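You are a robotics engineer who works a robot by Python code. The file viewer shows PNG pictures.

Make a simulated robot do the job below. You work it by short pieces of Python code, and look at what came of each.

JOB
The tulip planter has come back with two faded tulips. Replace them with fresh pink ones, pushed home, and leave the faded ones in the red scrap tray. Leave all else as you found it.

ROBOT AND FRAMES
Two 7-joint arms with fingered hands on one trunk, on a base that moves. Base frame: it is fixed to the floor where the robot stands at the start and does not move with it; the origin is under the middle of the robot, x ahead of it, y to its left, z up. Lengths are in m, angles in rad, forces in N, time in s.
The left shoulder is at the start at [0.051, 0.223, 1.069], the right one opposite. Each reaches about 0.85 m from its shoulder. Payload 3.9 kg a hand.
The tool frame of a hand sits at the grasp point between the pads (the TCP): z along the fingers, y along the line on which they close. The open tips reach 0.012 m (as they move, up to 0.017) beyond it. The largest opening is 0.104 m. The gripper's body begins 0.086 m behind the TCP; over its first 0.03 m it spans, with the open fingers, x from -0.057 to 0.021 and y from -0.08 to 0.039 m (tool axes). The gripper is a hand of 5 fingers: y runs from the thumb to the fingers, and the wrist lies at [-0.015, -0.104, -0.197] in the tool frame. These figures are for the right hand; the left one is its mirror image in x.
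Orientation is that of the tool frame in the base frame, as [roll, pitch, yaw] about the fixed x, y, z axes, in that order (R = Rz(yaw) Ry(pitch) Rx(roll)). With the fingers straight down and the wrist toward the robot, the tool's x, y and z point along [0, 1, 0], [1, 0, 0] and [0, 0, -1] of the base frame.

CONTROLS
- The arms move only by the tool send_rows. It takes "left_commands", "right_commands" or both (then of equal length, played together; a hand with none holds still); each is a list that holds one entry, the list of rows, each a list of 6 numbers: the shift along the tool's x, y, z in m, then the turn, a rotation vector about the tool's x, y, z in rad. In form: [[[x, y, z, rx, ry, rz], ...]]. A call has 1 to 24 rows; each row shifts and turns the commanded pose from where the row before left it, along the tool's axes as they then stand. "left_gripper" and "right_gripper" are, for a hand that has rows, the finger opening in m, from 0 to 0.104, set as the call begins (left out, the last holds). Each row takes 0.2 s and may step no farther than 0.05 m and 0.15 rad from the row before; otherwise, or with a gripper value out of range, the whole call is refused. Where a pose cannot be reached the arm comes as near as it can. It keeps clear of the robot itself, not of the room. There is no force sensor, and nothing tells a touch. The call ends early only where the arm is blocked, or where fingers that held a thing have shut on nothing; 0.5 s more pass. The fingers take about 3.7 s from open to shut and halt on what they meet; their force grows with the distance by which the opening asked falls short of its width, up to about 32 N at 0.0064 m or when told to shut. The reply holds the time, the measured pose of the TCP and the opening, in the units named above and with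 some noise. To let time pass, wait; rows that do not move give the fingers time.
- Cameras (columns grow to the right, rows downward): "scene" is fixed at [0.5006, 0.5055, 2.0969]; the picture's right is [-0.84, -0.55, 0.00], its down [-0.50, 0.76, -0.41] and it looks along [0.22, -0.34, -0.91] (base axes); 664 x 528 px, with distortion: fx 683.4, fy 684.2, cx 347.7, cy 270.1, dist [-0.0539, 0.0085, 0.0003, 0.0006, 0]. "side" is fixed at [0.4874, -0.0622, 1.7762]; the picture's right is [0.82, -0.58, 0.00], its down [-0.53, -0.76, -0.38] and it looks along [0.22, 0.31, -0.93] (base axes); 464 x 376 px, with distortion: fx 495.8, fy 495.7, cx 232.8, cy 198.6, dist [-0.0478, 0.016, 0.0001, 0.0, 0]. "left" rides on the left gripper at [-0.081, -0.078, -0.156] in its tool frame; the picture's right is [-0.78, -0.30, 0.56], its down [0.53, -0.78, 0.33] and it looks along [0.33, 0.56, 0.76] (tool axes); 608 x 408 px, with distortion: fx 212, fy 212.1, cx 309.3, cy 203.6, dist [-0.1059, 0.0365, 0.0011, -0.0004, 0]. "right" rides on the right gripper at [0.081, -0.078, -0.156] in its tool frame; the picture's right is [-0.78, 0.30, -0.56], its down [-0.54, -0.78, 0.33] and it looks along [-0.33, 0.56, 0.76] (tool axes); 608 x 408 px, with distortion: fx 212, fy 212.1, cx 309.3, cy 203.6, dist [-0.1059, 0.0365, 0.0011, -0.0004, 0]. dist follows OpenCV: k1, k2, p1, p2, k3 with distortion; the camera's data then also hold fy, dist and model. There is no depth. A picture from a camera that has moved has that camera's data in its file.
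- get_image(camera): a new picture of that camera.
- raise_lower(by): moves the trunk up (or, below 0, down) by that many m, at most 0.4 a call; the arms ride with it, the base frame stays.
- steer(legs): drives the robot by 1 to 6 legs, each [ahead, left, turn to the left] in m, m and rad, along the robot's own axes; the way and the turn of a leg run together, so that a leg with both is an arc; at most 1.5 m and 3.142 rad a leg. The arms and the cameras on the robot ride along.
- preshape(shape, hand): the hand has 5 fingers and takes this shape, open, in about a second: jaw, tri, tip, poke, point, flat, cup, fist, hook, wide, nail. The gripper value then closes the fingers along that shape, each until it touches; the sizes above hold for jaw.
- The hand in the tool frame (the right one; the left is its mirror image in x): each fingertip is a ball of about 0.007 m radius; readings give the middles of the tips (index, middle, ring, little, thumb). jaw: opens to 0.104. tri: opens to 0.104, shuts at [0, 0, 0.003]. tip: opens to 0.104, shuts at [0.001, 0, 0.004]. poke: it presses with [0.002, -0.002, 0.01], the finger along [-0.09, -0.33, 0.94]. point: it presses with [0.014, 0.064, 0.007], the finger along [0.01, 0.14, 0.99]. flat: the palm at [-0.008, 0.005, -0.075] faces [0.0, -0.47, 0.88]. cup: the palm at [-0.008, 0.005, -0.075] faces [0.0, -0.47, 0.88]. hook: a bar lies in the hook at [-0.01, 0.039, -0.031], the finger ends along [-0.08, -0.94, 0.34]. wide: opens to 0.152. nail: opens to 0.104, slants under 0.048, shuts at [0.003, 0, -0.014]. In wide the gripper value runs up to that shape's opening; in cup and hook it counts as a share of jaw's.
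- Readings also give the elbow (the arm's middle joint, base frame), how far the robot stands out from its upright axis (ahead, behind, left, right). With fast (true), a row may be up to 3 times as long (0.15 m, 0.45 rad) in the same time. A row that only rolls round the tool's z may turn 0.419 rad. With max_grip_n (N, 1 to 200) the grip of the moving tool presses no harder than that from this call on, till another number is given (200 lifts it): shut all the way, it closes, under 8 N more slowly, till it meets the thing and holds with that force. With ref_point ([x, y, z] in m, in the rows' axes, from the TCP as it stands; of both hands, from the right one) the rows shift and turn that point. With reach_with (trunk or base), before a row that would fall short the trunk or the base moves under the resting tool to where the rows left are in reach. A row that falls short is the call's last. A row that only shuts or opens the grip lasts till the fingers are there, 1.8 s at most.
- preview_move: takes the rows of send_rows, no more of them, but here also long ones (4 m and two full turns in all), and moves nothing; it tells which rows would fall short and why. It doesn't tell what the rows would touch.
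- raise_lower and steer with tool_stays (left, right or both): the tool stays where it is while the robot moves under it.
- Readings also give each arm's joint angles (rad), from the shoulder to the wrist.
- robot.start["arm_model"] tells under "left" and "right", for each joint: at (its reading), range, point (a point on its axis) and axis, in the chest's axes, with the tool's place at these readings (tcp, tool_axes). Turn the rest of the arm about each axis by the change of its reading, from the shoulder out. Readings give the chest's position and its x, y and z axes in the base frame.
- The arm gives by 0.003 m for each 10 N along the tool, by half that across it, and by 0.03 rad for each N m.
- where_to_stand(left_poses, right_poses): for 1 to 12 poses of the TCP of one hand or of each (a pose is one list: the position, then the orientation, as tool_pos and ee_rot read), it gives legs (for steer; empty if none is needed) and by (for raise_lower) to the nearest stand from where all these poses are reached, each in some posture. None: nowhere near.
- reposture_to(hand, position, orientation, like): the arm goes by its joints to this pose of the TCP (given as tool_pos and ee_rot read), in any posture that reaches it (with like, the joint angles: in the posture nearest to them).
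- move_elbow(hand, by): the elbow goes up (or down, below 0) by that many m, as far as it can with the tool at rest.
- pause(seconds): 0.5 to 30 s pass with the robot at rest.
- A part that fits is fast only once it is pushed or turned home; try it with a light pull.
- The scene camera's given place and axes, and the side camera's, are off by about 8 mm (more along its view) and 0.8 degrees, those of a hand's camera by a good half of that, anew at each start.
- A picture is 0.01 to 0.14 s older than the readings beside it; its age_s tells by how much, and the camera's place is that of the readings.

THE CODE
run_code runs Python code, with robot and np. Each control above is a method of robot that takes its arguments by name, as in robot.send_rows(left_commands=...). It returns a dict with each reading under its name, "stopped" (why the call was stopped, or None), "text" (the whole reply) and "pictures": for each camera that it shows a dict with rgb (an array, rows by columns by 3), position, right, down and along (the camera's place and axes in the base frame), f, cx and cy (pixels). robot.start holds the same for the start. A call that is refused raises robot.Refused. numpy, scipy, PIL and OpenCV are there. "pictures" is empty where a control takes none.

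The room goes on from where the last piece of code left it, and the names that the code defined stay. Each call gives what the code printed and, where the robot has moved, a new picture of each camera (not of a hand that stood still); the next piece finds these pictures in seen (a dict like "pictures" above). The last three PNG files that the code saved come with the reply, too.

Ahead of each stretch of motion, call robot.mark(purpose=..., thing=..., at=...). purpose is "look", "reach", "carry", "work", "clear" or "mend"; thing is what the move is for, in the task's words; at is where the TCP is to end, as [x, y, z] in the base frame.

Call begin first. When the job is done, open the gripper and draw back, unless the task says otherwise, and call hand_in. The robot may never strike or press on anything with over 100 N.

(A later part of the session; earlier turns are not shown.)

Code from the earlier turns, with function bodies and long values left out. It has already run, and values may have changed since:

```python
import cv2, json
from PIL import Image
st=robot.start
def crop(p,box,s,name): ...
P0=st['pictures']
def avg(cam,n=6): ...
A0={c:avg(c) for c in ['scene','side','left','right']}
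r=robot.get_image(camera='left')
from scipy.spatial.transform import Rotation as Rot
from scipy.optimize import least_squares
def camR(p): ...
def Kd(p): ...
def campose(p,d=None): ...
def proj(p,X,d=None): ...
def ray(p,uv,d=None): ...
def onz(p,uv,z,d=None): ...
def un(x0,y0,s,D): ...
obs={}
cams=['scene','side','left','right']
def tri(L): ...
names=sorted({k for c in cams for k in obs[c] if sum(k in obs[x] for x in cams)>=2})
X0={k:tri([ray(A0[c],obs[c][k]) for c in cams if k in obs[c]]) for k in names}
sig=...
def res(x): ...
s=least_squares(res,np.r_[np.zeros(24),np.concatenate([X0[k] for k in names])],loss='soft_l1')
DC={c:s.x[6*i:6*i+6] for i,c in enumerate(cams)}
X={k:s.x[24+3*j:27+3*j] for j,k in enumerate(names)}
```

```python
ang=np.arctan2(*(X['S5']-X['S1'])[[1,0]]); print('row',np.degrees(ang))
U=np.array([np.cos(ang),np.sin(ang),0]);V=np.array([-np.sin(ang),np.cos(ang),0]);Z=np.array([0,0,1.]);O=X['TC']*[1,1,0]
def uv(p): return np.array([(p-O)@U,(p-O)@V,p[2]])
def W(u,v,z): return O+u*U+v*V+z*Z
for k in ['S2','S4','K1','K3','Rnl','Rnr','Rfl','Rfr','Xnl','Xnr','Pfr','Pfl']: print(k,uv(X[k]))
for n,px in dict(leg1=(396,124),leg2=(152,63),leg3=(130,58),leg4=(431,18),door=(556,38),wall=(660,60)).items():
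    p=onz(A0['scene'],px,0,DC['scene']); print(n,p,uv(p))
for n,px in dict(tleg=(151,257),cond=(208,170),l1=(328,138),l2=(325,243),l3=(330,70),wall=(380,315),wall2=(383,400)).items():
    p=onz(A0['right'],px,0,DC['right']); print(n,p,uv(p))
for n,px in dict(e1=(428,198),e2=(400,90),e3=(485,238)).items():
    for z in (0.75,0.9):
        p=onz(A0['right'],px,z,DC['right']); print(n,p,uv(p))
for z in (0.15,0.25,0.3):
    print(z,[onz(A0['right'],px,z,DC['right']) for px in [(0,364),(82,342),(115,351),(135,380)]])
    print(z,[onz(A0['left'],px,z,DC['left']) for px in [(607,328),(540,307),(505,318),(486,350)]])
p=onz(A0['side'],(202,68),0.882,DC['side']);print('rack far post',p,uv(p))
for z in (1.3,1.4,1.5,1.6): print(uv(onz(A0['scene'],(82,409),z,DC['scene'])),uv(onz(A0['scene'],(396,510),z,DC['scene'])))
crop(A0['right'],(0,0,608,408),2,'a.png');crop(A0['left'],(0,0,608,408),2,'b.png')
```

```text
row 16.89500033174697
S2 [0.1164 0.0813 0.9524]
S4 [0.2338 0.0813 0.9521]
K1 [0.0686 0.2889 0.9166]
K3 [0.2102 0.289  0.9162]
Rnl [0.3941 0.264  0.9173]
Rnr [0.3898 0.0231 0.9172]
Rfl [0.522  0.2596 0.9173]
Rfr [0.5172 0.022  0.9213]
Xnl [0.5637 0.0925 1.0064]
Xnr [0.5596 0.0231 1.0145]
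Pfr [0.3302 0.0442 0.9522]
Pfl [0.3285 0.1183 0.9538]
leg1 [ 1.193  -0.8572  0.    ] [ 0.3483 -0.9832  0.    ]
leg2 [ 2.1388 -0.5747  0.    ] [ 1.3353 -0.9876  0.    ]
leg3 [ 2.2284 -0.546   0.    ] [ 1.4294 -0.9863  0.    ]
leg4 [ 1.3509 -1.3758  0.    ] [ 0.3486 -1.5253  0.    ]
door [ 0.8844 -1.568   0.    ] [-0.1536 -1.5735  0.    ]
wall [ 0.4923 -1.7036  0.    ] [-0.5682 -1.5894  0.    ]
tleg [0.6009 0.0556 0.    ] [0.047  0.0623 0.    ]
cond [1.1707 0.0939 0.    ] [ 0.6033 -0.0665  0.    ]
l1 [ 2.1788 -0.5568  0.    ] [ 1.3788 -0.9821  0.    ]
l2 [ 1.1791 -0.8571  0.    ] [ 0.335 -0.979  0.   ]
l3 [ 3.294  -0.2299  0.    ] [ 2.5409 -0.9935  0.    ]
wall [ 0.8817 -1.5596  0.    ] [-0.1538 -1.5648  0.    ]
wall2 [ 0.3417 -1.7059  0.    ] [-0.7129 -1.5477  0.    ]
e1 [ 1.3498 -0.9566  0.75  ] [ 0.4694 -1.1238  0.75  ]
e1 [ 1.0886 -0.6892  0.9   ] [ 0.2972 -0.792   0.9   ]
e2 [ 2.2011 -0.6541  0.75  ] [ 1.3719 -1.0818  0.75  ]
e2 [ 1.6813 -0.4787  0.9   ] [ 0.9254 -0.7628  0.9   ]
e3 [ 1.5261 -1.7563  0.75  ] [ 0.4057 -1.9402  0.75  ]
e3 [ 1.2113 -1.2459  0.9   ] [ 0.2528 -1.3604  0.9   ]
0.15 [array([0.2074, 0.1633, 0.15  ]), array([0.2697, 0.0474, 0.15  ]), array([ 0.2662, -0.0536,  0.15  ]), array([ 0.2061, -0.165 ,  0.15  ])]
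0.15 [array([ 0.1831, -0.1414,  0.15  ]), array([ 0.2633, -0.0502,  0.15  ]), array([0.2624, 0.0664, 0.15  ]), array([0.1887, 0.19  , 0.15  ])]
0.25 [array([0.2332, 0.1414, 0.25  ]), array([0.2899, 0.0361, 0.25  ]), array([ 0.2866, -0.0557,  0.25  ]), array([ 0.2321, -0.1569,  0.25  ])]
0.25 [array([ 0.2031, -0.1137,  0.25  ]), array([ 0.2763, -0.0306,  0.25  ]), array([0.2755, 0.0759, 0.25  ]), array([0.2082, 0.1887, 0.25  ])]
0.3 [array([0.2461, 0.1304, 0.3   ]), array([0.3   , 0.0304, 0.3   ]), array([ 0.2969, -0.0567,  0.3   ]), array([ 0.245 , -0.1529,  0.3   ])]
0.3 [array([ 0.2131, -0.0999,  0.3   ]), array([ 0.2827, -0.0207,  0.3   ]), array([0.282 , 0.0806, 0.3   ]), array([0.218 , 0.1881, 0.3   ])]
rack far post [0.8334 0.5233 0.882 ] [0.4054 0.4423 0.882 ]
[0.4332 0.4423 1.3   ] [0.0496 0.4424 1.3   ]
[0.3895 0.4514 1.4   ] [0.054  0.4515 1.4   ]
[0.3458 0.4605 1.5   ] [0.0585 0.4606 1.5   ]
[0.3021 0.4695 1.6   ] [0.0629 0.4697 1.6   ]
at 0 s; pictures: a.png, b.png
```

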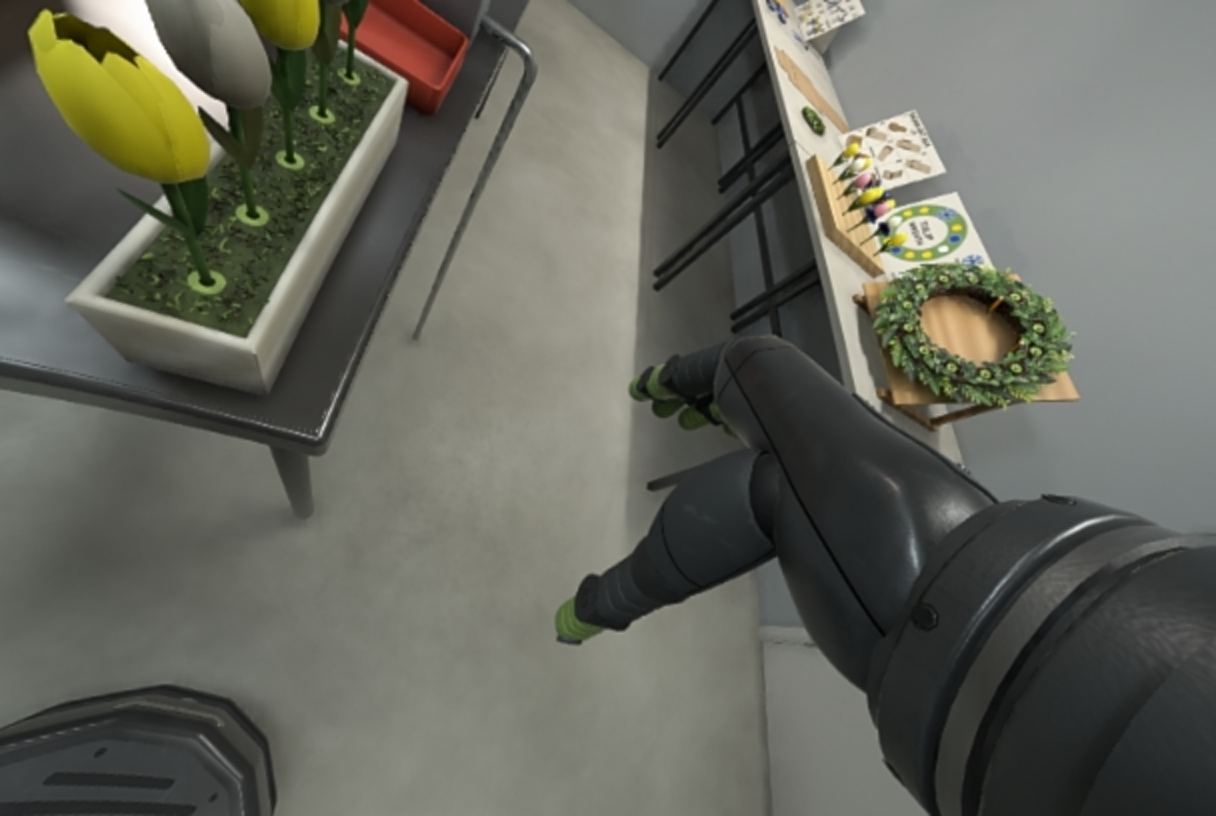

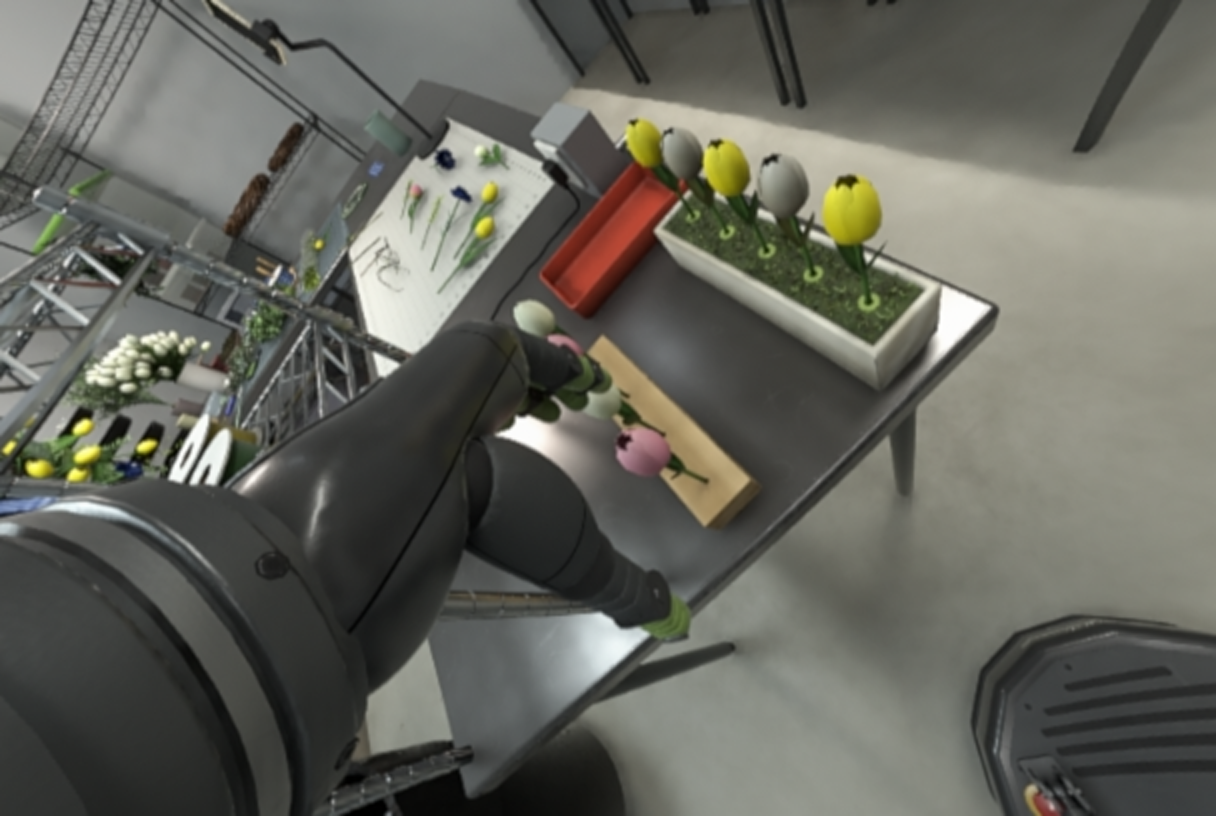

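```python
AM=st['arm_model']
def fk(q,h='right'):
    m=AM[h]; R=np.eye(3); t=np.zeros(3); pts=[]
    for i in range(7):
        a=np.array(m['axis'][i]);a/=np.linalg.norm(a); p=np.array(m['point'][i]); pts.append(R@p+t)
        Ri=Rot.from_rotvec(a*(q[i]-m['at'][i])).as_matrix()
        t=R@(p-Ri@p)+t; R=R@Ri
    return R@np.array(m['tcp'])+t, R@np.array(m['tool_axes']).T, pts
def ik(p,R,q0,h='right'):
    rg=np.array(AM[h]['range']); mid=rg.mean(1); hw=(rg[:,1]-rg[:,0])/2
    def f(q):
        a,B,_=fk(q,h); return np.r_[(a-p)*300,Rot.from_matrix(B@R.T).as_rotvec()*100,((q-mid)/hw)**3]
    s=least_squares(f,np.clip(q0,rg[:,0]+.01,rg[:,1]-.01),bounds=(rg[:,0],rg[:,1]),max_nfev=60)
    return s.x,np.linalg.norm(s.fun[:6]),np.min(np.minimum(s.x-rg[:,0],rg[:,1]-s.x))
def ori(yaw=0,lean=0,pitch=0):
    # yaw from tool y = +V (deg, CCW); lean>0: index side down; pitch>0: fingers point forward
    R0=np.array([-U,V,-Z]).T
    return Rot.from_euler('z',yaw,degrees=True).as_matrix()@R0@Rot.from_euler('x',-pitch,degrees=True).as_matrix()@Rot.from_euler('y',-lean,degrees=True).as_matrix()
print(ori(0,30)[:,0],ori(0,0,20)[:,2]@V)
poses=dict(f2=(W(.116,.081,1.063),ori(0,30)),f2u=(W(.116,.081,1.14),ori(0,30)),f4=(W(.234,.081,1.063),ori(0,30)),mid=(W(.38,.16,1.14),ori(-30,10)),tray=(W(.44,.065,.93),ori(-85,-45)),k3=(W(.21,.289,1.035),ori()),k3u=(W(.21,.289,1.13),ori()),s4=(W(.234,.081,1.12),ori()),k1=(W(.069,.289,1.035),ori()),k1u=(W(.069,.289,1.13),ori()),s2=(W(.116,.081,1.12),ori()))
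def evalstand(u,v,hd,zc=1.27,tilt=4,verbose=False):
    Rz=Rot.from_euler('z',np.radians(hd)).as_matrix(); Rc=Rz@Rot.from_euler('y',tilt,degrees=True).as_matrix(); c=W(u,v,zc)
    q=np.array(AM['right']['at']); out=[]
    for k,(p,R) in poses.items():
        q,e,m=ik(Rc.T@(p-c),Rc.T@R,q); out.append(round(m,2) if e<0.3 else -round(e,1))
        if verbose: print(k,q,round(e,2),uv(c+Rc@fk(q)[2][3]))
    return out
import time;t=time.time()
for u,v,hd in [(0.0,-0.40,107),(0.05,-0.38,107),(-0.05,-0.37,100),(-0.05,-0.33,90),(-0.1,-0.3,80),(-0.15,-0.26,65)]:
    print(u,v,hd,[float(x) for x in evalstand(u,v,hd)])
evalstand(0,-0.37,100,verbose=True)
print(time.time()-t)
def rpy(R): return Rot.from_matrix(R).as_euler('xyz').tolist()
print(robot.where_to_stand(right_poses=[list(map(float,p))+rpy(R) for p,R in poses.values()])['text'])
```

```text
[-0.8286 -0.2517 -0.5   ] 0.3420201433256686
0.0 -0.4 107 [0.46, 0.44, 0.41, 0.51, -6.6, 0.64, 0.55, 0.39, 0.65, 0.65, 0.43]
0.05 -0.38 107 [0.44, 0.43, 0.39, 0.45, -4.6, 0.81, 0.71, 0.32, 0.57, 0.56, 0.43]
-0.05 -0.37 100 [0.48, 0.46, 0.37, 0.58, -8.8, 0.54, 0.46, 0.41, 0.65, 0.65, 0.39]
-0.05 -0.33 90 [0.48, 0.49, 0.37, 0.63, -8.6, 0.54, 0.46, 0.41, 0.48, 0.48, 0.39]
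-0.1 -0.3 80 [0.44, 0.45, 0.41, 0.74, -8.7, 0.34, 0.27, 0.5, 0.4, 0.41, 0.41]
-0.15 -0.26 65 [0.45, 0.46, 0.51, 0.55, -2.8, 0.0, -1.0, 0.38, 0.23, 0.23, 0.5]
f2 [ 2.0421  0.147  -2.0629  1.9386 -1.9889  1.5354 -1.6207] 0.01 [ 0.2932 -0.0614  1.3873]
f2u [ 2.2098  0.1843 -1.9863  1.9289 -1.8241  1.5447 -1.7464] 0.0 [ 0.3015 -0.0886  1.4369]
f4 [ 1.9848  0.5559 -2.0554  2.1104 -2.2027  1.5338 -1.8098] 0.01 [ 0.4159 -0.1068  1.3565]
mid [ 1.9683  0.8497 -1.818   1.6727 -2.0176  1.4669 -1.961 ] 0.0 [ 0.4844 -0.1692  1.3378]
tray [ 1.8336  0.9714 -2.5656  2.0474 -2.8623  1.2916  0.1994] 6.24 [ 0.512  -0.1993  1.2887]
k3 [ 1.6641  0.4366 -1.7402  1.184  -1.9389  0.9336 -2.3442] 0.0 [ 0.3828 -0.0711  1.2721]
k3u [ 1.8092  0.4346 -1.6849  1.1707 -1.8144  1.075  -2.434 ] 0.01 [ 0.3816 -0.0747  1.3173]
s4 [ 1.8336  0.9475 -1.6288  2.1314 -1.9991  1.2944 -2.004 ] 0.01 [ 0.5033 -0.1879  1.3067]
k1 [ 1.6698  0.1238 -1.7611  1.0625 -1.9896  1.0135 -2.1414] 0.0 [ 0.2865 -0.037   1.2742]
k1u [ 1.8228  0.1228 -1.7089  1.0481 -1.8489  1.128  -2.2351] 0.01 [ 0.2854 -0.0419  1.3251]
s2 [ 1.954   0.5753 -1.7523  2.0844 -1.9916  1.3318 -1.6679] 0.01 [ 0.4197 -0.1084  1.3528]
2.3765203952789307
legs: [[0.3, 0.225, 0.0], [0.0, 0.0, 0.524]]
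by: 0.0
at 0 s; pictures: scene, side
```

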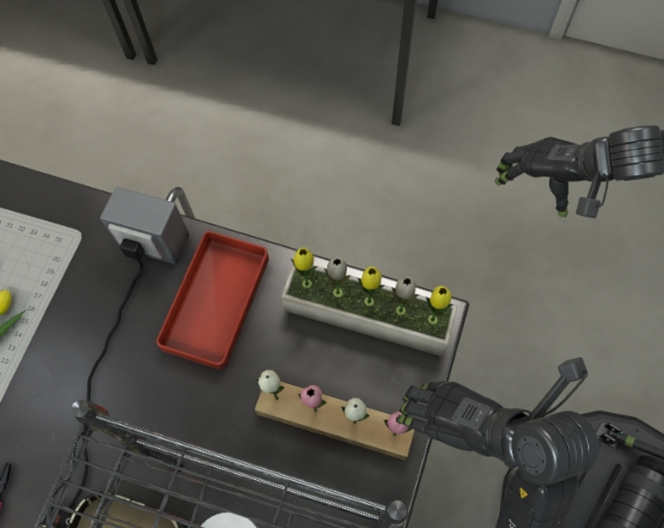

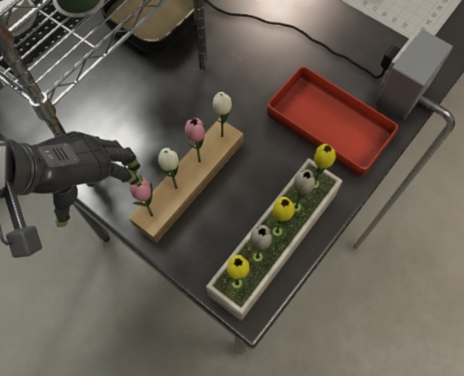

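```python
YG=35
poses=dict(pre=(W(.116,.081,1.16),ori(YG,-15)),f2=(W(.116,.081,1.063),ori(YG,-15)),f4=(W(.234,.081,1.063),ori(YG,-15)),f4u=(W(.234,.081,1.14),ori(YG,-15)),mid=(W(.38,.16,1.14),ori(55,15)),tray=(W(.45,.085,.925),ori(85,62)),mid2=(W(.38,.16,1.14),ori(55,15)),k3=(W(.21,.289,1.035),ori(YG)),k3u=(W(.21,.289,1.13),ori(YG)),s4=(W(.234,.081,1.12),ori(YG)),s4d=(W(.234,.081,1.06),ori(YG)),k1=(W(.069,.289,1.035),ori(YG)),k1u=(W(.069,.289,1.13),ori(YG)),s2=(W(.116,.081,1.12),ori(YG)))
for zc in (1.17,1.25):
  for u,v,hd in [(0.0,-0.38,107),(0.05,-0.38,107),(0.1,-0.38,107),(0.05,-0.38,118),(0.1,-0.42,120),(0.0,-0.35,95)]:
    print(zc,u,v,hd,[float(x) for x in evalstand(u,v,hd,zc)])
evalstand(0.05,-0.38,107,1.25,verbose=True)
```

```text
1.17 0.0 -0.38 107 [0.39, 0.4, 0.05, 0.09, -43.0, -32.6, -50.4, -39.0, -43.1, -75.9, -76.4, -32.0, -39.6, 0.46]
1.17 0.05 -0.38 107 [0.5, 0.53, 0.2, 0.22, -35.6, -31.8, -35.6, -8.4, -11.3, 0.28, 0.3, 0.03, -2.4, 0.56]
1.17 0.1 -0.38 107 [0.59, 0.6, 0.34, 0.35, -28.6, -28.0, -28.6, -4.1, -7.2, 0.41, 0.45, 0.06, -1.7, 0.62]
1.17 0.05 -0.38 118 [0.53, 0.4, 0.23, 0.27, -35.8, -25.8, -7.4, -18.3, -26.6, -19.6, -11.0, -35.3, -42.8, -28.9]
1.17 0.1 -0.42 120 [0.6, 0.55, 0.32, 0.34, -30.1, -39.8, -30.1, -3.7, -6.6, 0.4, 0.41, 0.1, 0.01, 0.57]
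1.17 0.0 -0.35 95 [0.35, 0.36, 0.03, 0.06, -42.4, -23.9, -44.2, -28.0, -34.2, 0.1, 0.12, -4.4, -7.7, 0.43]
1.25 0.0 -0.38 107 [0.4, 0.4, 0.0, 0.05, -36.4, -34.3, -53.8, -11.9, -13.8, 0.14, 0.16, 0.0, -1.7, 0.44]
1.25 0.05 -0.38 107 [0.53, 0.53, 0.16, 0.2, -28.6, -34.4, -28.6, -7.0, -8.7, 0.31, 0.35, 0.06, 0.02, 0.47]
1.25 0.1 -0.38 107 [0.61, 0.56, 0.34, 0.34, -21.5, -33.2, -21.5, -2.9, -4.5, 0.43, 0.41, 0.09, 0.05, 0.53]
1.25 0.05 -0.38 118 [0.41, 0.36, 0.19, 0.23, -31.1, -44.2, -31.1, -1.9, -3.4, 0.29, 0.26, 0.25, 0.19, 0.31]
1.25 0.1 -0.42 120 [0.56, 0.51, 0.31, 0.32, -24.6, -38.5, -24.6, -2.5, -4.0, 0.39, 0.37, 0.14, 0.09, 0.47]
1.25 0.0 -0.35 95 [0.36, 0.36, -1.2, 0.03, -34.5, -31.1, -42.1, -22.2, -29.0, 0.12, 0.15, -3.2, -4.7, 0.5]
pre [ 1.746   0.7945 -1.3821  1.9371 -1.5631  1.1187 -2.4743] 0.01 [ 0.493  -0.0999  1.2775]
f2 [ 1.6059  0.823  -1.5244  1.9881 -1.7597  0.9311 -2.4415] 0.01 [ 0.4996 -0.1043  1.2408]
f4 [ 1.3745  1.1069 -1.2394  1.9694 -1.5672  1.0171 -2.8409] 0.01 [ 0.5576 -0.182   1.2112]
f4u [ 1.5054  1.0736 -1.1444  1.937  -1.4628  1.1949 -2.8064] 0.01 [ 0.5523 -0.1697  1.2329]
mid [ 2.5457  0.9904 -2.5656  1.9917 -1.7322  0.5562 -3.002 ] 28.61 [ 0.5412 -0.2121  1.386 ]
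tray [ 2.0138  1.3225 -2.5656  1.6649 -2.8623 -0.3476 -3.002 ] 34.44 [ 0.5881 -0.2505  1.2653]
mid2 [ 2.5458  0.9904 -2.5656  1.9917 -1.7322  0.5562 -3.002 ] 28.61 [ 0.5412 -0.2121  1.3859]
k3 [ 1.7179  0.584  -1.7709  1.2559 -1.5716  0.7886 -3.002 ] 7.03 [ 0.4372 -0.0582  1.2662]
k3u [ 1.7991  0.5878 -1.6052  1.2538 -1.5711  1.0058 -3.002 ] 8.72 [ 0.4379 -0.0616  1.2923]
s4 [ 1.7498  1.0698 -1.4663  2.0781 -1.695   1.1315 -2.6874] 0.01 [ 0.5509 -0.1681  1.2691]
s4d [ 1.6572  1.0852 -1.5602  2.104  -1.838   1.0046 -2.6496] 0.01 [ 0.5535 -0.171   1.251 ]
k1 [ 1.6356  0.2542 -1.6232  1.0175 -1.6648  0.8878 -2.9428] 0.02 [ 0.3359 -0.0199  1.2457]
k1u [ 1.7637  0.2375 -1.5337  0.9773 -1.6017  1.0546 -2.9849] 0.02 [ 0.3305 -0.0215  1.2888]
s2 [ 1.8617  0.7277 -1.6005  2.0448 -1.8178  1.1233 -2.3355] 0.0 [ 0.4759 -0.0901  1.3041]
at 0 s; pictures: none, as the robot has not moved
```

```python
YG=-35
poses=dict(pre=(W(.116,.081,1.16),ori(YG,15)),f2=(W(.116,.081,1.063),ori(YG,15)),f4=(W(.234,.081,1.063),ori(YG,15)),f4u=(W(.234,.081,1.14),ori(YG,15)),mid=(W(.38,.16,1.14),ori(-55,-15)),tray=(W(.47,.085,.925),ori(-85,-62)),mid2=(W(.38,.16,1.14),ori(-55,-15)),k3=(W(.21,.289,1.035),ori(YG)),k3u=(W(.21,.289,1.13),ori(YG)),s4=(W(.234,.081,1.12),ori(YG)),s4d=(W(.234,.081,1.06),ori(YG)),k1=(W(.069,.289,1.035),ori(YG)),k1u=(W(.069,.289,1.13),ori(YG)),s2=(W(.116,.081,1.12),ori(YG)))
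def evalstand(u,v,hd,zc=1.27,tilt=4,verbose=False,h='left'):
    Rz=Rot.from_euler('z',np.radians(hd)).as_matrix(); Rc=Rz@Rot.from_euler('y',tilt,degrees=True).as_matrix(); c=W(u,v,zc)
    q=np.array(AM[h]['at']); out=[]
    for k,(p,R) in poses.items():
        q,e,m=ik(Rc.T@(p-c),Rc.T@R,q,h); out.append(round(m,2) if e<0.3 else -round(e,1))
        if verbose: print(k,q,round(e,2),uv(c+Rc@fk(q,h)[2][3]),uv(c+Rc@fk(q,h)[2][5]))
    if verbose: print('right tcp',uv(c+Rz@[.568,-.159,.013]),'cam',uv(c+Rz@[.49,-.078,.17]))
    return out
for zc in (1.17,1.25):
  for u,v,hd in [(-.2,-.22,30),(-.15,-.3,35),(-.1,-.35,45),(-.05,-.4,45),(0,-.42,55),(0.05,-.45,60)]:
    print(zc,u,v,hd,[float(x) for x in evalstand(u,v,hd,zc)])
evalstand(-.1,-.35,45,1.25,verbose=True);evalstand(0,-.44,50,1.25,verbose=True)
```

```text
1.17 -0.2 -0.22 30 [0.17, 0.0, 0.4, 0.38, 0.43, 0.28, 0.43, 0.43, 0.32, 0.32, 0.35, 0.24, 0.36, 0.17]
1.17 -0.15 -0.3 35 [0.16, -0.8, 0.35, 0.4, 0.47, 0.49, 0.47, 0.54, 0.4, 0.32, 0.36, 0.4, 0.52, 0.17]
1.17 -0.1 -0.35 45 [0.24, 0.08, 0.41, 0.48, 0.53, 0.47, 0.53, 0.63, 0.51, 0.39, 0.42, 0.58, 0.41, 0.22]
1.17 -0.05 -0.4 45 [0.26, 0.11, 0.37, 0.47, 0.53, 0.63, 0.53, 0.68, 0.53, 0.36, 0.41, 0.7, 0.46, 0.21]
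1.17 0 -0.42 55 [0.34, 0.19, 0.42, 0.52, 0.58, 0.58, 0.58, 0.73, 0.6, 0.44, 0.47, 0.76, 0.54, 0.27]
1.17 0.05 -0.45 60 [0.43, 0.29, 0.44, 0.43, -2.7, -38.5, -2.7, 0.29, 0.27, 0.31, 0.32, 0.63, 0.59, 0.33]
1.25 -0.2 -0.22 30 [0.02, -4.1, 0.36, 0.4, 0.48, -2.3, 0.36, 0.53, 0.42, 0.36, 0.37, 0.22, 0.25, 0.11]
1.25 -0.15 -0.3 35 [0.01, -4.7, 0.32, 0.35, 0.52, 0.41, 0.52, 0.66, 0.51, 0.37, 0.39, 0.38, 0.42, 0.06]
1.25 -0.1 -0.35 45 [0.1, 0.03, 0.37, 0.4, 0.58, 0.39, 0.58, 0.74, 0.61, 0.43, 0.46, 0.56, 0.59, 0.11]
1.25 -0.05 -0.4 45 [0.13, 0.06, 0.33, 0.36, 0.6, 0.59, 0.6, 0.82, 0.66, 0.41, 0.39, 0.68, 0.71, 0.1]
1.25 0 -0.42 55 [0.21, 0.15, 0.39, 0.42, 0.64, 0.54, 0.64, 0.85, 0.71, 0.45, 0.42, 0.81, 0.73, 0.16]
1.25 0.05 -0.45 60 [0.31, 0.25, 0.43, 0.46, 0.68, 0.59, 0.68, 0.89, 0.75, 0.47, 0.44, 0.97, 0.76, 0.23]
pre [ 1.84    1.3724 -1.357   2.4157  1.2695 -1.5441  1.5756] 0.02 [-0.2496  0.1822  1.2689] [0.0025 0.0331 1.3466]
f2 [ 1.2961  1.4126 -1.2005  2.4828  0.9166 -1.3858  1.6594] 0.03 [-0.2624  0.179   1.2313] [0.0025 0.0331 1.2496]
f4 [ 1.5504  1.0369 -1.4606  2.1426  0.8953 -1.4051  1.6988] 0.01 [-0.1382  0.1902  1.234 ] [0.1204 0.033  1.2496]
f4u [ 1.8411  1.0237 -1.5391  2.1083  1.1176 -1.4562  1.6537] 0.01 [-0.1368  0.1881  1.2863] [0.1204 0.033  1.3266]
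mid [ 1.8093  0.504  -1.5853  1.2407  1.05   -1.4237  0.7863] 0.0 [0.0197 0.1257 1.298 ] [0.3154 0.0702 1.3343]
tray [ 1.1226 -0.0075 -1.2905  0.8075 -0.2108 -1.2125  0.3481] 0.01 [ 0.0921 -0.0197  1.0912] [ 0.3805 -0.0905  1.0308]
mid2 [ 1.8093  0.504  -1.5853  1.2407  1.05   -1.4238  0.7863] 0.0 [0.0197 0.1257 1.298 ] [0.3154 0.0702 1.3343]
k3 [ 1.4109  1.1074 -1.3101  1.6089  0.9314 -1.2667  1.0234] 0.0 [-0.164   0.1906  1.216 ] [0.1378 0.212  1.2322]
k3u [ 1.7197  1.0964 -1.4355  1.5783  1.087  -1.3952  0.9495] 0.0 [-0.1579  0.1915  1.2642] [0.1378 0.212  1.3272]
s4 [ 1.9821  0.8534 -1.7585  2.0244  1.1596 -1.5727  1.6254] 0.01 [-0.0897  0.173   1.322 ] [0.1618 0.0041 1.3172]
s4d [ 1.7957  0.8654 -1.7301  2.0496  0.9994 -1.5484  1.6773] 0.01 [-0.0847  0.1788  1.2804] [0.1618 0.0041 1.2572]
k1 [ 0.8145  1.5416 -0.7819  1.9509  1.0103 -1.151   0.9914] 0.0 [-0.3024  0.165   1.2402] [-0.0032  0.212   1.2322]
k1u [ 1.3883  1.5149 -1.0522  1.9195  1.1614 -1.4024  0.8583] 0.0 [-0.2927  0.1691  1.2487] [-0.0032  0.212   1.3272]
s2 [ 2.0002  1.1928 -1.6792  2.4008  1.1832 -1.6793  1.6226] 0.02 [-0.1961  0.1879  1.2953] [0.0439 0.0041 1.3172]
right tcp [ 0.4759 -0.2227  1.263 ] cam [ 0.369 -0.188  1.42 ]
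pre [ 0.8227  1.8426 -0.4951  2.2865  1.4743 -1.0938  1.1276] 0.01 [-0.2984  0.011   1.3174] [0.0024 0.0331 1.3466]
f2 [ 0.8878  1.8046 -0.9105  2.3465  1.1184 -0.8901  1.2844] 0.02 [-0.2962  0.0174  1.2982] [0.0024 0.0331 1.2496]
f4 [ 1.3009  1.3094 -1.1832  2.136   0.9931 -1.2249  1.3484] 0.01 [-0.1772  0.0823  1.2211] [0.1204 0.033  1.2496]
f4u [ 1.6471  1.2947 -1.3069  2.1019  1.1891 -1.35    1.2912] 0.01 [-0.1691  0.0855  1.2541] [0.1204 0.033  1.3266]
mid [ 1.7677  0.7156 -1.5047  1.3683  1.0489 -1.3721  0.6165] 0.0 [0.0168 0.0752 1.2828] [0.3154 0.0702 1.3343]
tray [ 0.9042  0.2476 -1.0239  1.2318 -0.3442 -1.1875  0.1275] 0.0 [ 0.081  -0.0454  1.04  ] [ 0.3805 -0.0905  1.0308]
mid2 [ 1.7677  0.7156 -1.5047  1.3683  1.0489 -1.3721  0.6165] 0.0 [0.0168 0.0752 1.2828] [0.3154 0.0702 1.3343]
k3 [ 1.299   1.1821 -1.1497  1.4398  1.0429 -1.1337  0.678 ] 0.0 [-0.1382  0.0892  1.2087] [0.1378 0.212  1.2322]
k3u [ 1.6207  1.1739 -1.2914  1.4082  1.1546 -1.2939  0.6126] 0.0 [-0.1301  0.0927  1.2509] [0.1378 0.212  1.3272]
s4 [ 1.8295  1.1543 -1.5593  2.0845  1.107  -1.5222  1.2986] 0.01 [-0.1253  0.092   1.2768] [0.1618 0.0041 1.3172]
s4d [ 1.6015  1.168  -1.4953  2.1103  0.9522 -1.4578  1.347 ] 0.01 [-0.1276  0.093   1.244 ] [0.1618 0.0041 1.2572]
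k1 [ 0.44    1.6187 -0.4658  1.6661  1.264  -0.9084  0.5896] 0.0 [-0.2572  0.0492  1.2607] [-0.0032  0.212   1.2322]
k1u [ 1.0498  1.5588 -0.7275  1.6356  1.2966 -1.2435  0.4684] 0.0 [-0.25    0.0536  1.2508] [-0.0032  0.212   1.3272]
s2 [ 1.3097  1.5509 -0.9571  2.349   1.1733 -1.5199  1.1509] 0.02 [-0.2476  0.0549  1.2515] [0.0438 0.0041 1.3172]
right tcp [ 0.5626 -0.263   1.263 ] cam [ 0.4531 -0.2377  1.42  ]
at 0 s; pictures: none, as the robot has not moved
```

```python
for zc in (1.17,1.22):
  for u,v,hd in [(.1,-.46,65),(.15,-.47,70),(.2,-.47,75),(.15,-.45,80)]:
    print(zc,u,v,hd,[float(x) for x in evalstand(u,v,hd,zc)])
evalstand(.15,-.46,72,1.22,verbose=True)
robot.mark(purpose='reach',thing='faded tulip',at=[float(x) for x in X['H4']])
r=robot.preshape(shape='tri',hand='left'); print(r['text'])
A1={c:avg(c,4) for c in ['scene','side','left']}
crop(A1['scene'],(370,340,620,528),5,'a.png');crop(A1['side'],(0,110,180,270),6,'b.png');crop(A1['left'],(120,120,400,360),4,'c.png')
```

```text
1.17 0.1 -0.46 65 [0.48, 0.34, 0.46, 0.45, -1.4, -36.0, -1.4, 0.27, 0.25, 0.34, 0.34, 0.59, 0.55, 0.36]
1.17 0.15 -0.47 70 [0.55, 0.41, 0.48, 0.47, -0.3, -33.3, -0.3, 0.22, 0.22, 0.36, 0.37, 0.49, 0.5, 0.41]
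1.17 0.2 -0.47 75 [0.57, 0.47, 0.5, 0.49, 0.0, -30.8, 0.0, 0.19, 0.2, 0.39, 0.39, 0.39, 0.45, 0.45]
1.17 0.15 -0.45 80 [0.59, 0.46, 0.57, 0.67, 0.69, 0.51, 0.69, 0.82, 0.7, 0.61, 0.55, 0.82, 0.67, 0.46]
1.22 0.1 -0.46 65 [0.4, 0.31, 0.44, 0.5, 0.67, 0.65, 0.67, 0.86, 0.73, 0.48, 0.43, 0.92, 0.72, 0.29]
1.22 0.15 -0.47 70 [0.47, 0.38, 0.47, 0.53, 0.69, 0.67, 0.69, 0.88, 0.75, 0.48, 0.44, 0.91, 0.73, 0.34]
1.22 0.2 -0.47 75 [0.52, 0.44, 0.48, 0.54, 0.71, 0.7, 0.71, 0.89, 0.75, 0.47, 0.43, 0.9, 0.73, 0.38]
1.22 0.15 -0.45 80 [0.51, 0.43, 0.54, 0.6, 0.73, 0.5, 0.73, 0.88, 0.76, 0.56, 0.52, 0.89, 0.75, 0.39]
pre [ 1.5361  1.4846 -1.0129  2.0609  1.6028 -1.3089  0.6911] 0.0 [-0.2513 -0.0783  1.2239] [0.0024 0.033  1.3466]
f2 [ 0.4769  1.5785 -0.3022  2.1462  1.4513 -0.9892  0.7097] 0.01 [-0.269  -0.0989  1.2224] [0.0024 0.033  1.2496]
f4 [ 1.4158  1.1784 -1.1983  2.0525  1.217  -1.1612  0.9868] 0.02 [-0.1731 -0.0175  1.1936] [0.1204 0.033  1.2496]
f4u [ 1.714   1.1534 -1.2976  1.9951  1.3962 -1.27    0.9591] 0.0 [-0.1647 -0.0124  1.2347] [0.1204 0.033  1.3266]
mid [ 1.8105  0.5557 -1.4734  1.3963  1.1727 -1.3126  0.4341] 0.0 [0.0237 0.0204 1.2693] [0.3154 0.0701 1.3343]
tray [ 0.8824  0.2318 -1.1317  1.5288 -0.2571 -1.1656 -0.0327] 0.0 [ 0.0794 -0.0714  1.0025] [ 0.3805 -0.0905  1.0308]
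mid2 [ 1.8104  0.5557 -1.4733  1.3963  1.1727 -1.3126  0.4341] 0.0 [0.0237 0.0204 1.2692] [0.3154 0.0701 1.3343]
k3 [ 1.4459  0.8961 -1.1921  1.2454  1.1792 -1.1308  0.3365] 0.0 [-0.0875  0.0154  1.1833] [0.1378 0.212  1.2322]
k3u [ 1.6981  0.8704 -1.2971  1.1785  1.2959 -1.2608  0.298 ] 0.0 [-0.0775  0.0189  1.2368] [0.1378 0.212  1.3272]
s4 [ 1.8471  1.0494 -1.4882  2.0369  1.242  -1.4035  1.0048] 0.0 [-0.1351 -0.0006  1.2569] [0.1618 0.0041 1.3172]
s4d [ 1.6474  1.0703 -1.4472  2.0817  1.0872 -1.3419  1.0473] 0.01 [-0.1391  0.0003  1.222 ] [0.1618 0.0041 1.2572]
k1 [ 1.3022  1.2124 -1.0546  1.3659  1.3418 -1.0991  0.1199] 0.0 [-0.185  -0.0256  1.184 ] [-0.0032  0.212   1.2322]
k1u [ 1.6461  1.1852 -1.2176  1.3026  1.4123 -1.2754  0.0976] 0.0 [-0.1739 -0.017   1.2259] [-0.0032  0.212   1.3272]
s2 [ 1.6422  1.4248 -1.2107  2.1847  1.3383 -1.3965  0.7623] 0.01 [-0.2369 -0.0638  1.2253] [0.0438 0.0041 1.3172]
right tcp [ 0.6054 -0.0851  1.233 ] cam [ 0.4943 -0.1027  1.39  ]
t: 0.9
left_tool_pos: [0.4893, 0.2546, 1.1417]
left_ee_rot: [-3.139, 0.0, 1.572]
left_grip_width: 0.1019
left_shape: tri
left_fingertips: [[-0.0093, 0.0581, 0.0031], [0.0088, 0.0597, 0.0039], [0.025, -0.0065, -0.0523], [0.0372, -0.0077, -0.0563], [0.0001, -0.0588, 0.0017]]
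left_joint angles: [1.843, 0.791, -0.784, 1.763, 1.265, -2.012, 0.761]
left_elbow: [0.2906, 0.4472, 1.115]
right_tool_pos: [0.5686, -0.1589, 1.086]
right_ee_rot: [-3.14, 0.0, 1.571]
right_grip_width: 0.1036
right_shape: jaw
right_fingertips: [[0.0063, 0.0587, 0.0025], [-0.0112, 0.0584, 0.0043], [-0.0281, 0.0597, 0.0006], [-0.0427, 0.0562, -0.0197], [0.0007, -0.0588, 0.0021]]
right_joint angles: [1.847, 0.583, -1.049, 1.604, -1.997, 1.785, -2.281]
right_elbow: [0.3297, -0.3892, 1.1169]
trunk travel left (down, up): [-0.191, 0.2]
robot x, y, heading: [-0.0005, -0.0039, -0.003]
stands out: [0.645, 0.418, 0.527, 0.467]
chest position: [0.0131, 0.0008, 1.0732]
chest axes: [[0.9893, -0.0001, -0.1457], [0.0, 1.0, -0.0004], [0.1457, 0.0004, 0.9893]]
at 1 s; pictures: scene, side, a.png, b.png, c.png
```

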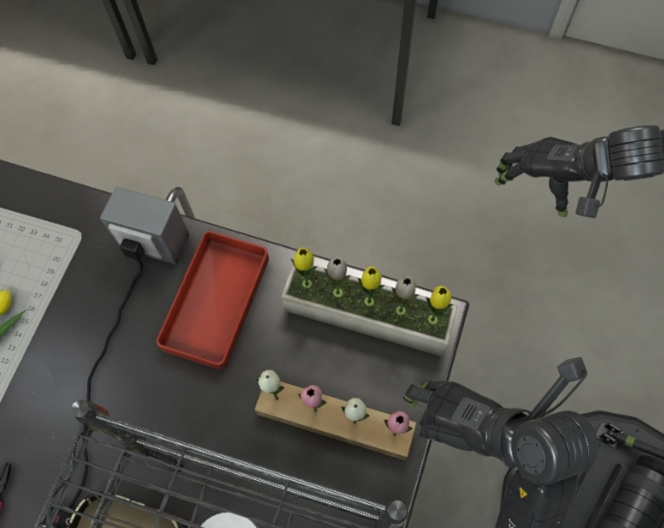

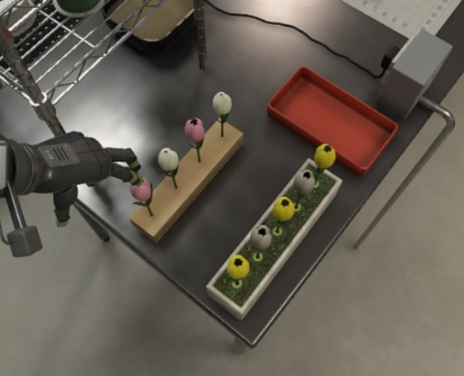

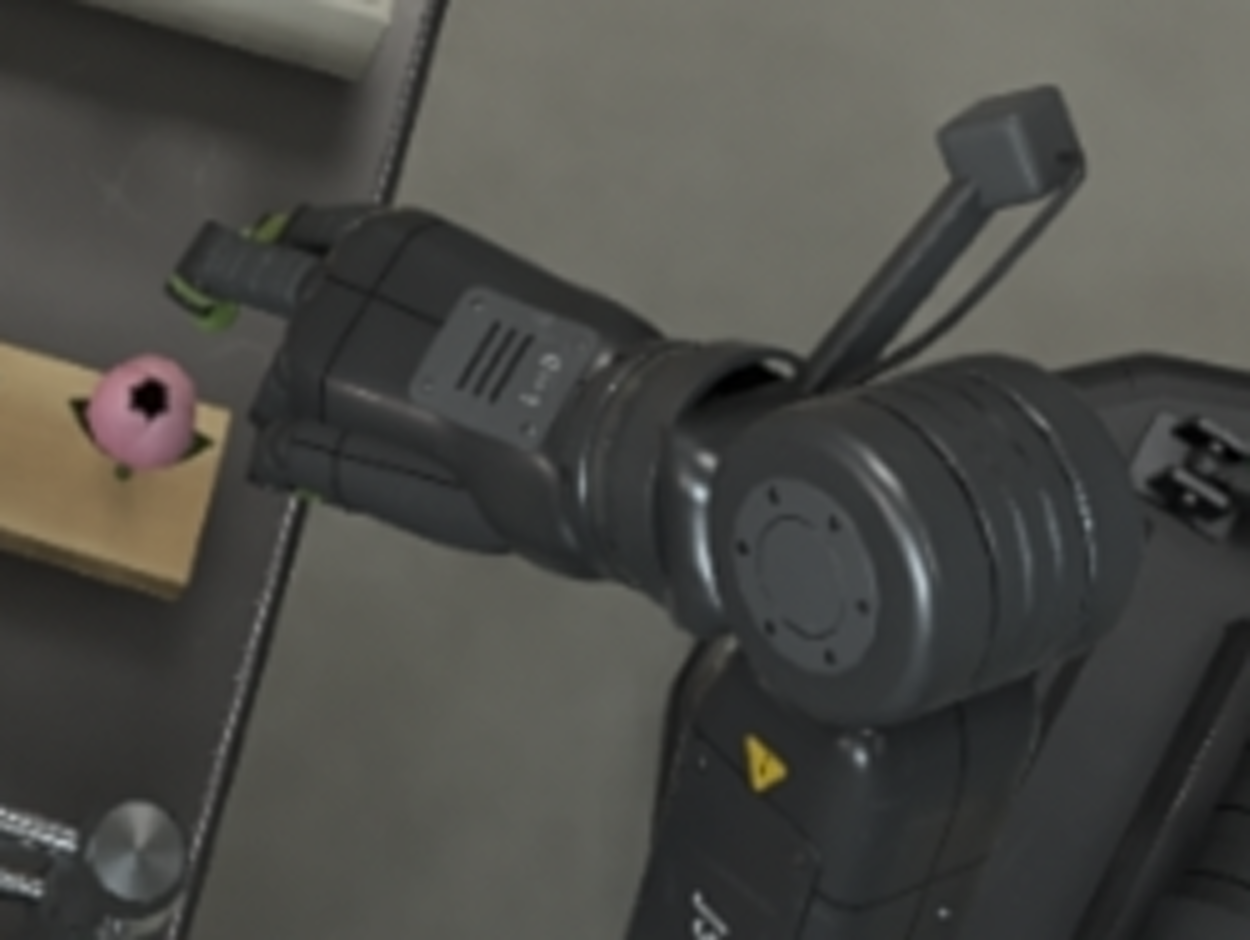

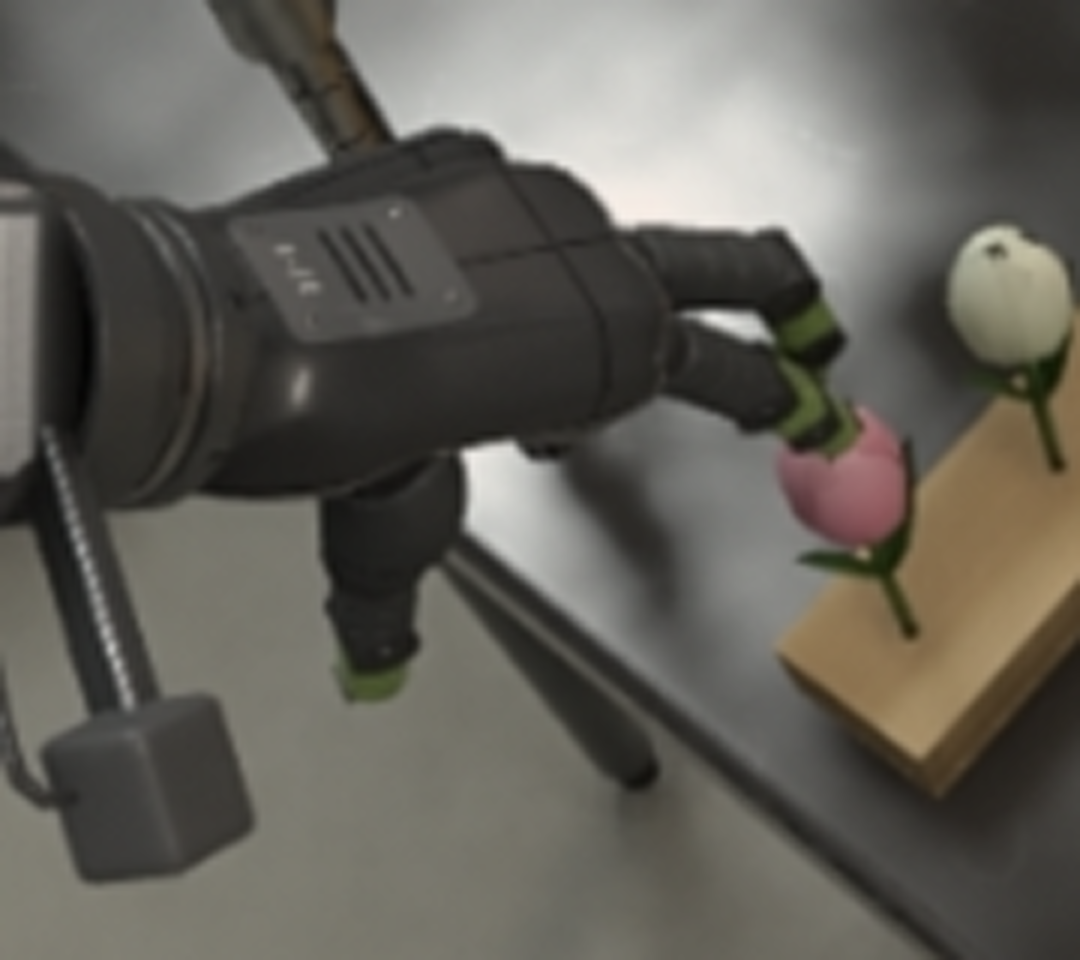

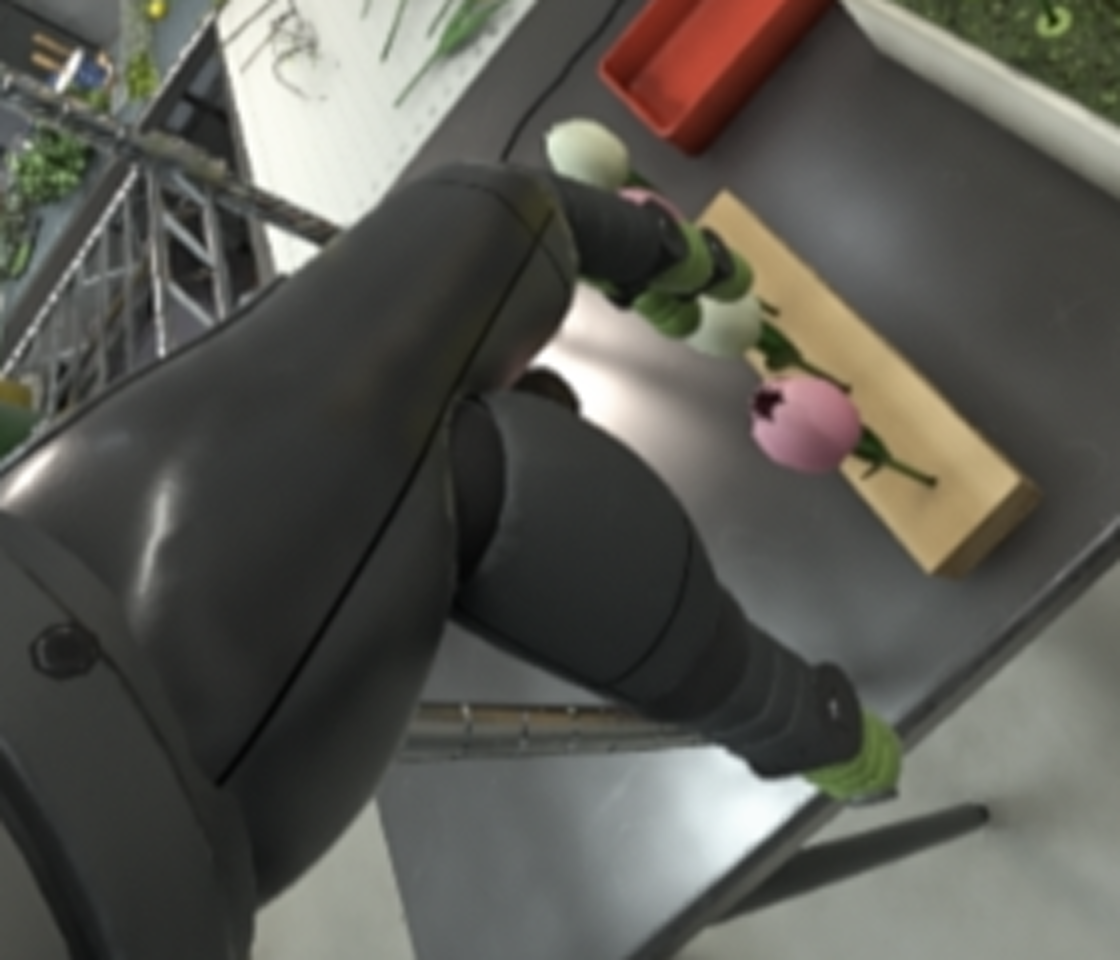

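```python
views=[]  # left-camera views for calibration
def grab(n=4):
    return {c:avg(c,n) for c in ['scene','side','left','right']}
robot.mark(purpose='reach',thing='faded tulip',at=[0.78,0.125,1.29])
r=robot.raise_lower(by=0.15); print(r['text'])
A2=grab(); R2=r
goal=W(.15,-.46,0); th=np.radians(70)
tw=Rot.from_euler('z',-th/2).apply(goal)*(th/2)/np.sin(th/2); print(goal,tw)
assert r['stopped'] is None and r['left_tool_pos'][2]>1.25 and r['right_tool_pos'][2]>1.2
r=robot.steer(legs=[[float(tw[0]),float(tw[1]),float(th)]]); print(r['text'])
A3=grab(); R3=r
```

```text
t: 3.4
left_tool_pos: [0.4913, 0.2545, 1.2903]
left_ee_rot: [3.141, -0.001, 1.57]
left_grip_width: 0.1019
left_shape: tri
left_fingertips: [[-0.0093, 0.0581, 0.0031], [0.0088, 0.0597, 0.0039], [0.0242, -0.0078, -0.0548], [0.0363, -0.008, -0.062], [0.0002, -0.0599, 0.0016]]
left_joint angles: [1.639, 0.696, -0.714, 1.648, 1.115, -2.009, 0.651]
left_elbow: [0.2702, 0.4202, 1.2507]
right_tool_pos: [0.5686, -0.1601, 1.2373]
right_ee_rot: [3.142, -0.002, 1.571]
right_grip_width: 0.1036
right_shape: jaw
right_fingertips: [[0.0063, 0.0587, 0.0025], [-0.0112, 0.0584, 0.0043], [-0.0281, 0.0597, 0.0006], [-0.0427, 0.0562, -0.0197], [0.0007, -0.0588, 0.0021]]
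right_joint angles: [1.831, 0.574, -1.272, 1.452, -1.908, 1.599, -2.316]
right_elbow: [0.2888, -0.3861, 1.3014]
trunk travel left (down, up): [-0.341, 0.05]
robot x, y, heading: [-0.0005, -0.0039, -0.003]
stands out: [0.646, 0.342, 0.505, 0.46]
chest position: [-0.0246, 0.0, 1.2236]
chest axes: [[0.9999, 0.0, -0.0136], [0.0, 1.0, -0.0004], [0.0136, 0.0004, 0.9999]]
[ 0.8513 -0.4143  0.    ] [ 0.4896 -0.8814  0.    ]
t: 8.8
left_tool_pos: [0.771, 0.1311, 1.2918]
left_ee_rot: [3.14, -0.001, 2.816]
left_grip_width: 0.1019
left_shape: tri
left_fingertips: [[-0.0093, 0.0581, 0.0031], [0.0088, 0.0597, 0.0039], [0.0242, -0.0078, -0.0548], [0.0363, -0.008, -0.062], [0.0002, -0.0599, 0.0016]]
left_joint angles: [1.641, 0.696, -0.712, 1.648, 1.117, -2.011, 0.651]
left_elbow: [0.541, -0.0223, 1.2534]
right_tool_pos: [1.1869, 0.0703, 1.2377]
right_ee_rot: [3.139, -0.001, 2.815]
right_grip_width: 0.1036
right_shape: jaw
right_fingertips: [[0.0063, 0.0587, 0.0025], [-0.0112, 0.0584, 0.0043], [-0.0281, 0.0597, 0.0006], [-0.0427, 0.0562, -0.0197], [0.0007, -0.0588, 0.0021]]
right_joint angles: [1.833, 0.572, -1.272, 1.452, -1.909, 1.6, -2.316]
right_elbow: [1.3157, -0.2676, 1.2998]
trunk travel left (down, up): [-0.338, 0.053]
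robot x, y, heading: [0.8544, -0.4122, 1.248]
stands out: [0.645, 0.342, 0.505, 0.46]
chest position: [0.8458, -0.4385, 1.2245]
chest axes: [[0.3201, 0.9473, -0.0131], [-0.9474, 0.3201, -0.001], [0.0033, 0.0127, 0.9999]]
cut short: leg 1
at 9 s; pictures: scene, right, left, side
```

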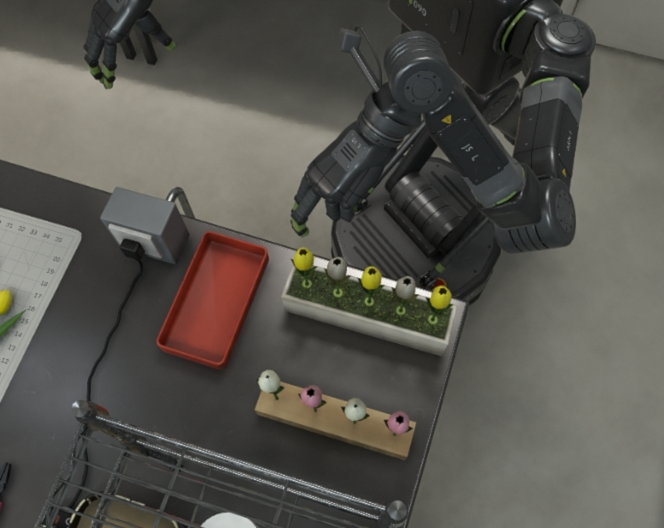

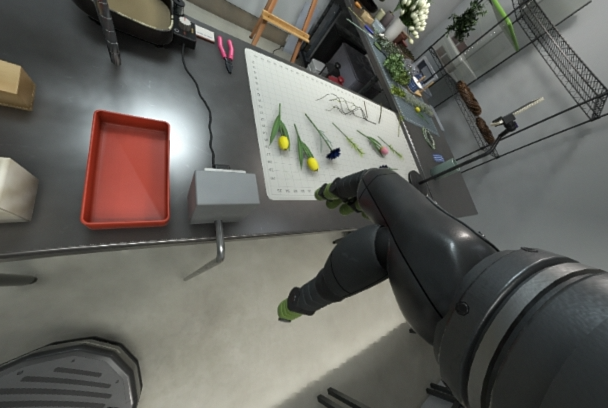

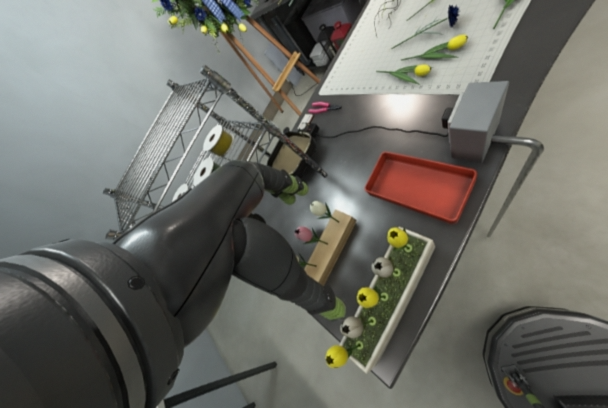

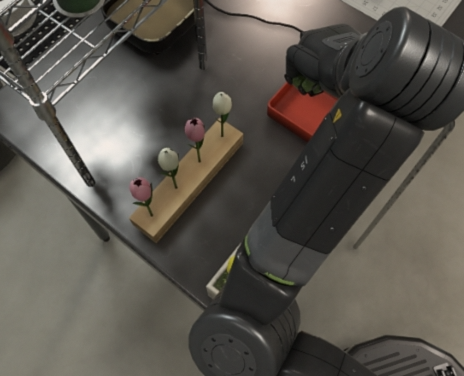

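```python
print(R3['stopped'],[k for k in R3.keys()], R3.get('cut short'))
for A in (A2,A3):
    print({k:np.round(proj(A['left'],X[k],DC['left']),1).tolist() for k in ['S1','S3','S5','H1','H5','K1','K4','Rfl','Rfr']})
crop(A2['left'],(290,100,490,300),6,'a.png');crop(A3['left'],(280,190,450,395),6,'b.png');crop(A3['right'],(0,40,280,260),4,'c.png')
```

```text
None ['stopped', 'text', 't', 'left_tool_pos', 'left_ee_rot', 'left_grip_width', 'left_shape', 'left_fingertips', 'left_joint angles', 'left_elbow', 'right_tool_pos', 'right_ee_rot', 'right_grip_width', 'right_shape', 'right_fingertips', 'right_joint angles', 'right_elbow', 'trunk travel left (down, up)', 'robot x, y, heading', 'stands out', 'chest position', 'chest axes', 'cut short', 'pictures'] leg 1
{'S1': [440.0, 186.5], 'S3': [399.7, 161.5], 'S5': [368.1, 142.6], 'H1': [436.0, 162.3], 'H5': [352.6, 118.3], 'K1': [376.6, 252.4], 'K4': [328.0, 202.2], 'Rfl': [296.8, 159.3], 'Rfr': [339.4, 110.0]}
{'S1': [358.7, 343.7], 'S3': [384.1, 295.0], 'S5': [408.2, 246.2], 'H1': [335.3, 355.2], 'H5': [396.7, 234.9], 'K1': [304.7, 286.4], 'K4': [338.7, 220.3], 'Rfl': [383.5, 150.1], 'Rfr': [476.9, 169.5]}
at 9 s; pictures: a.png, b.png, c.png
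```

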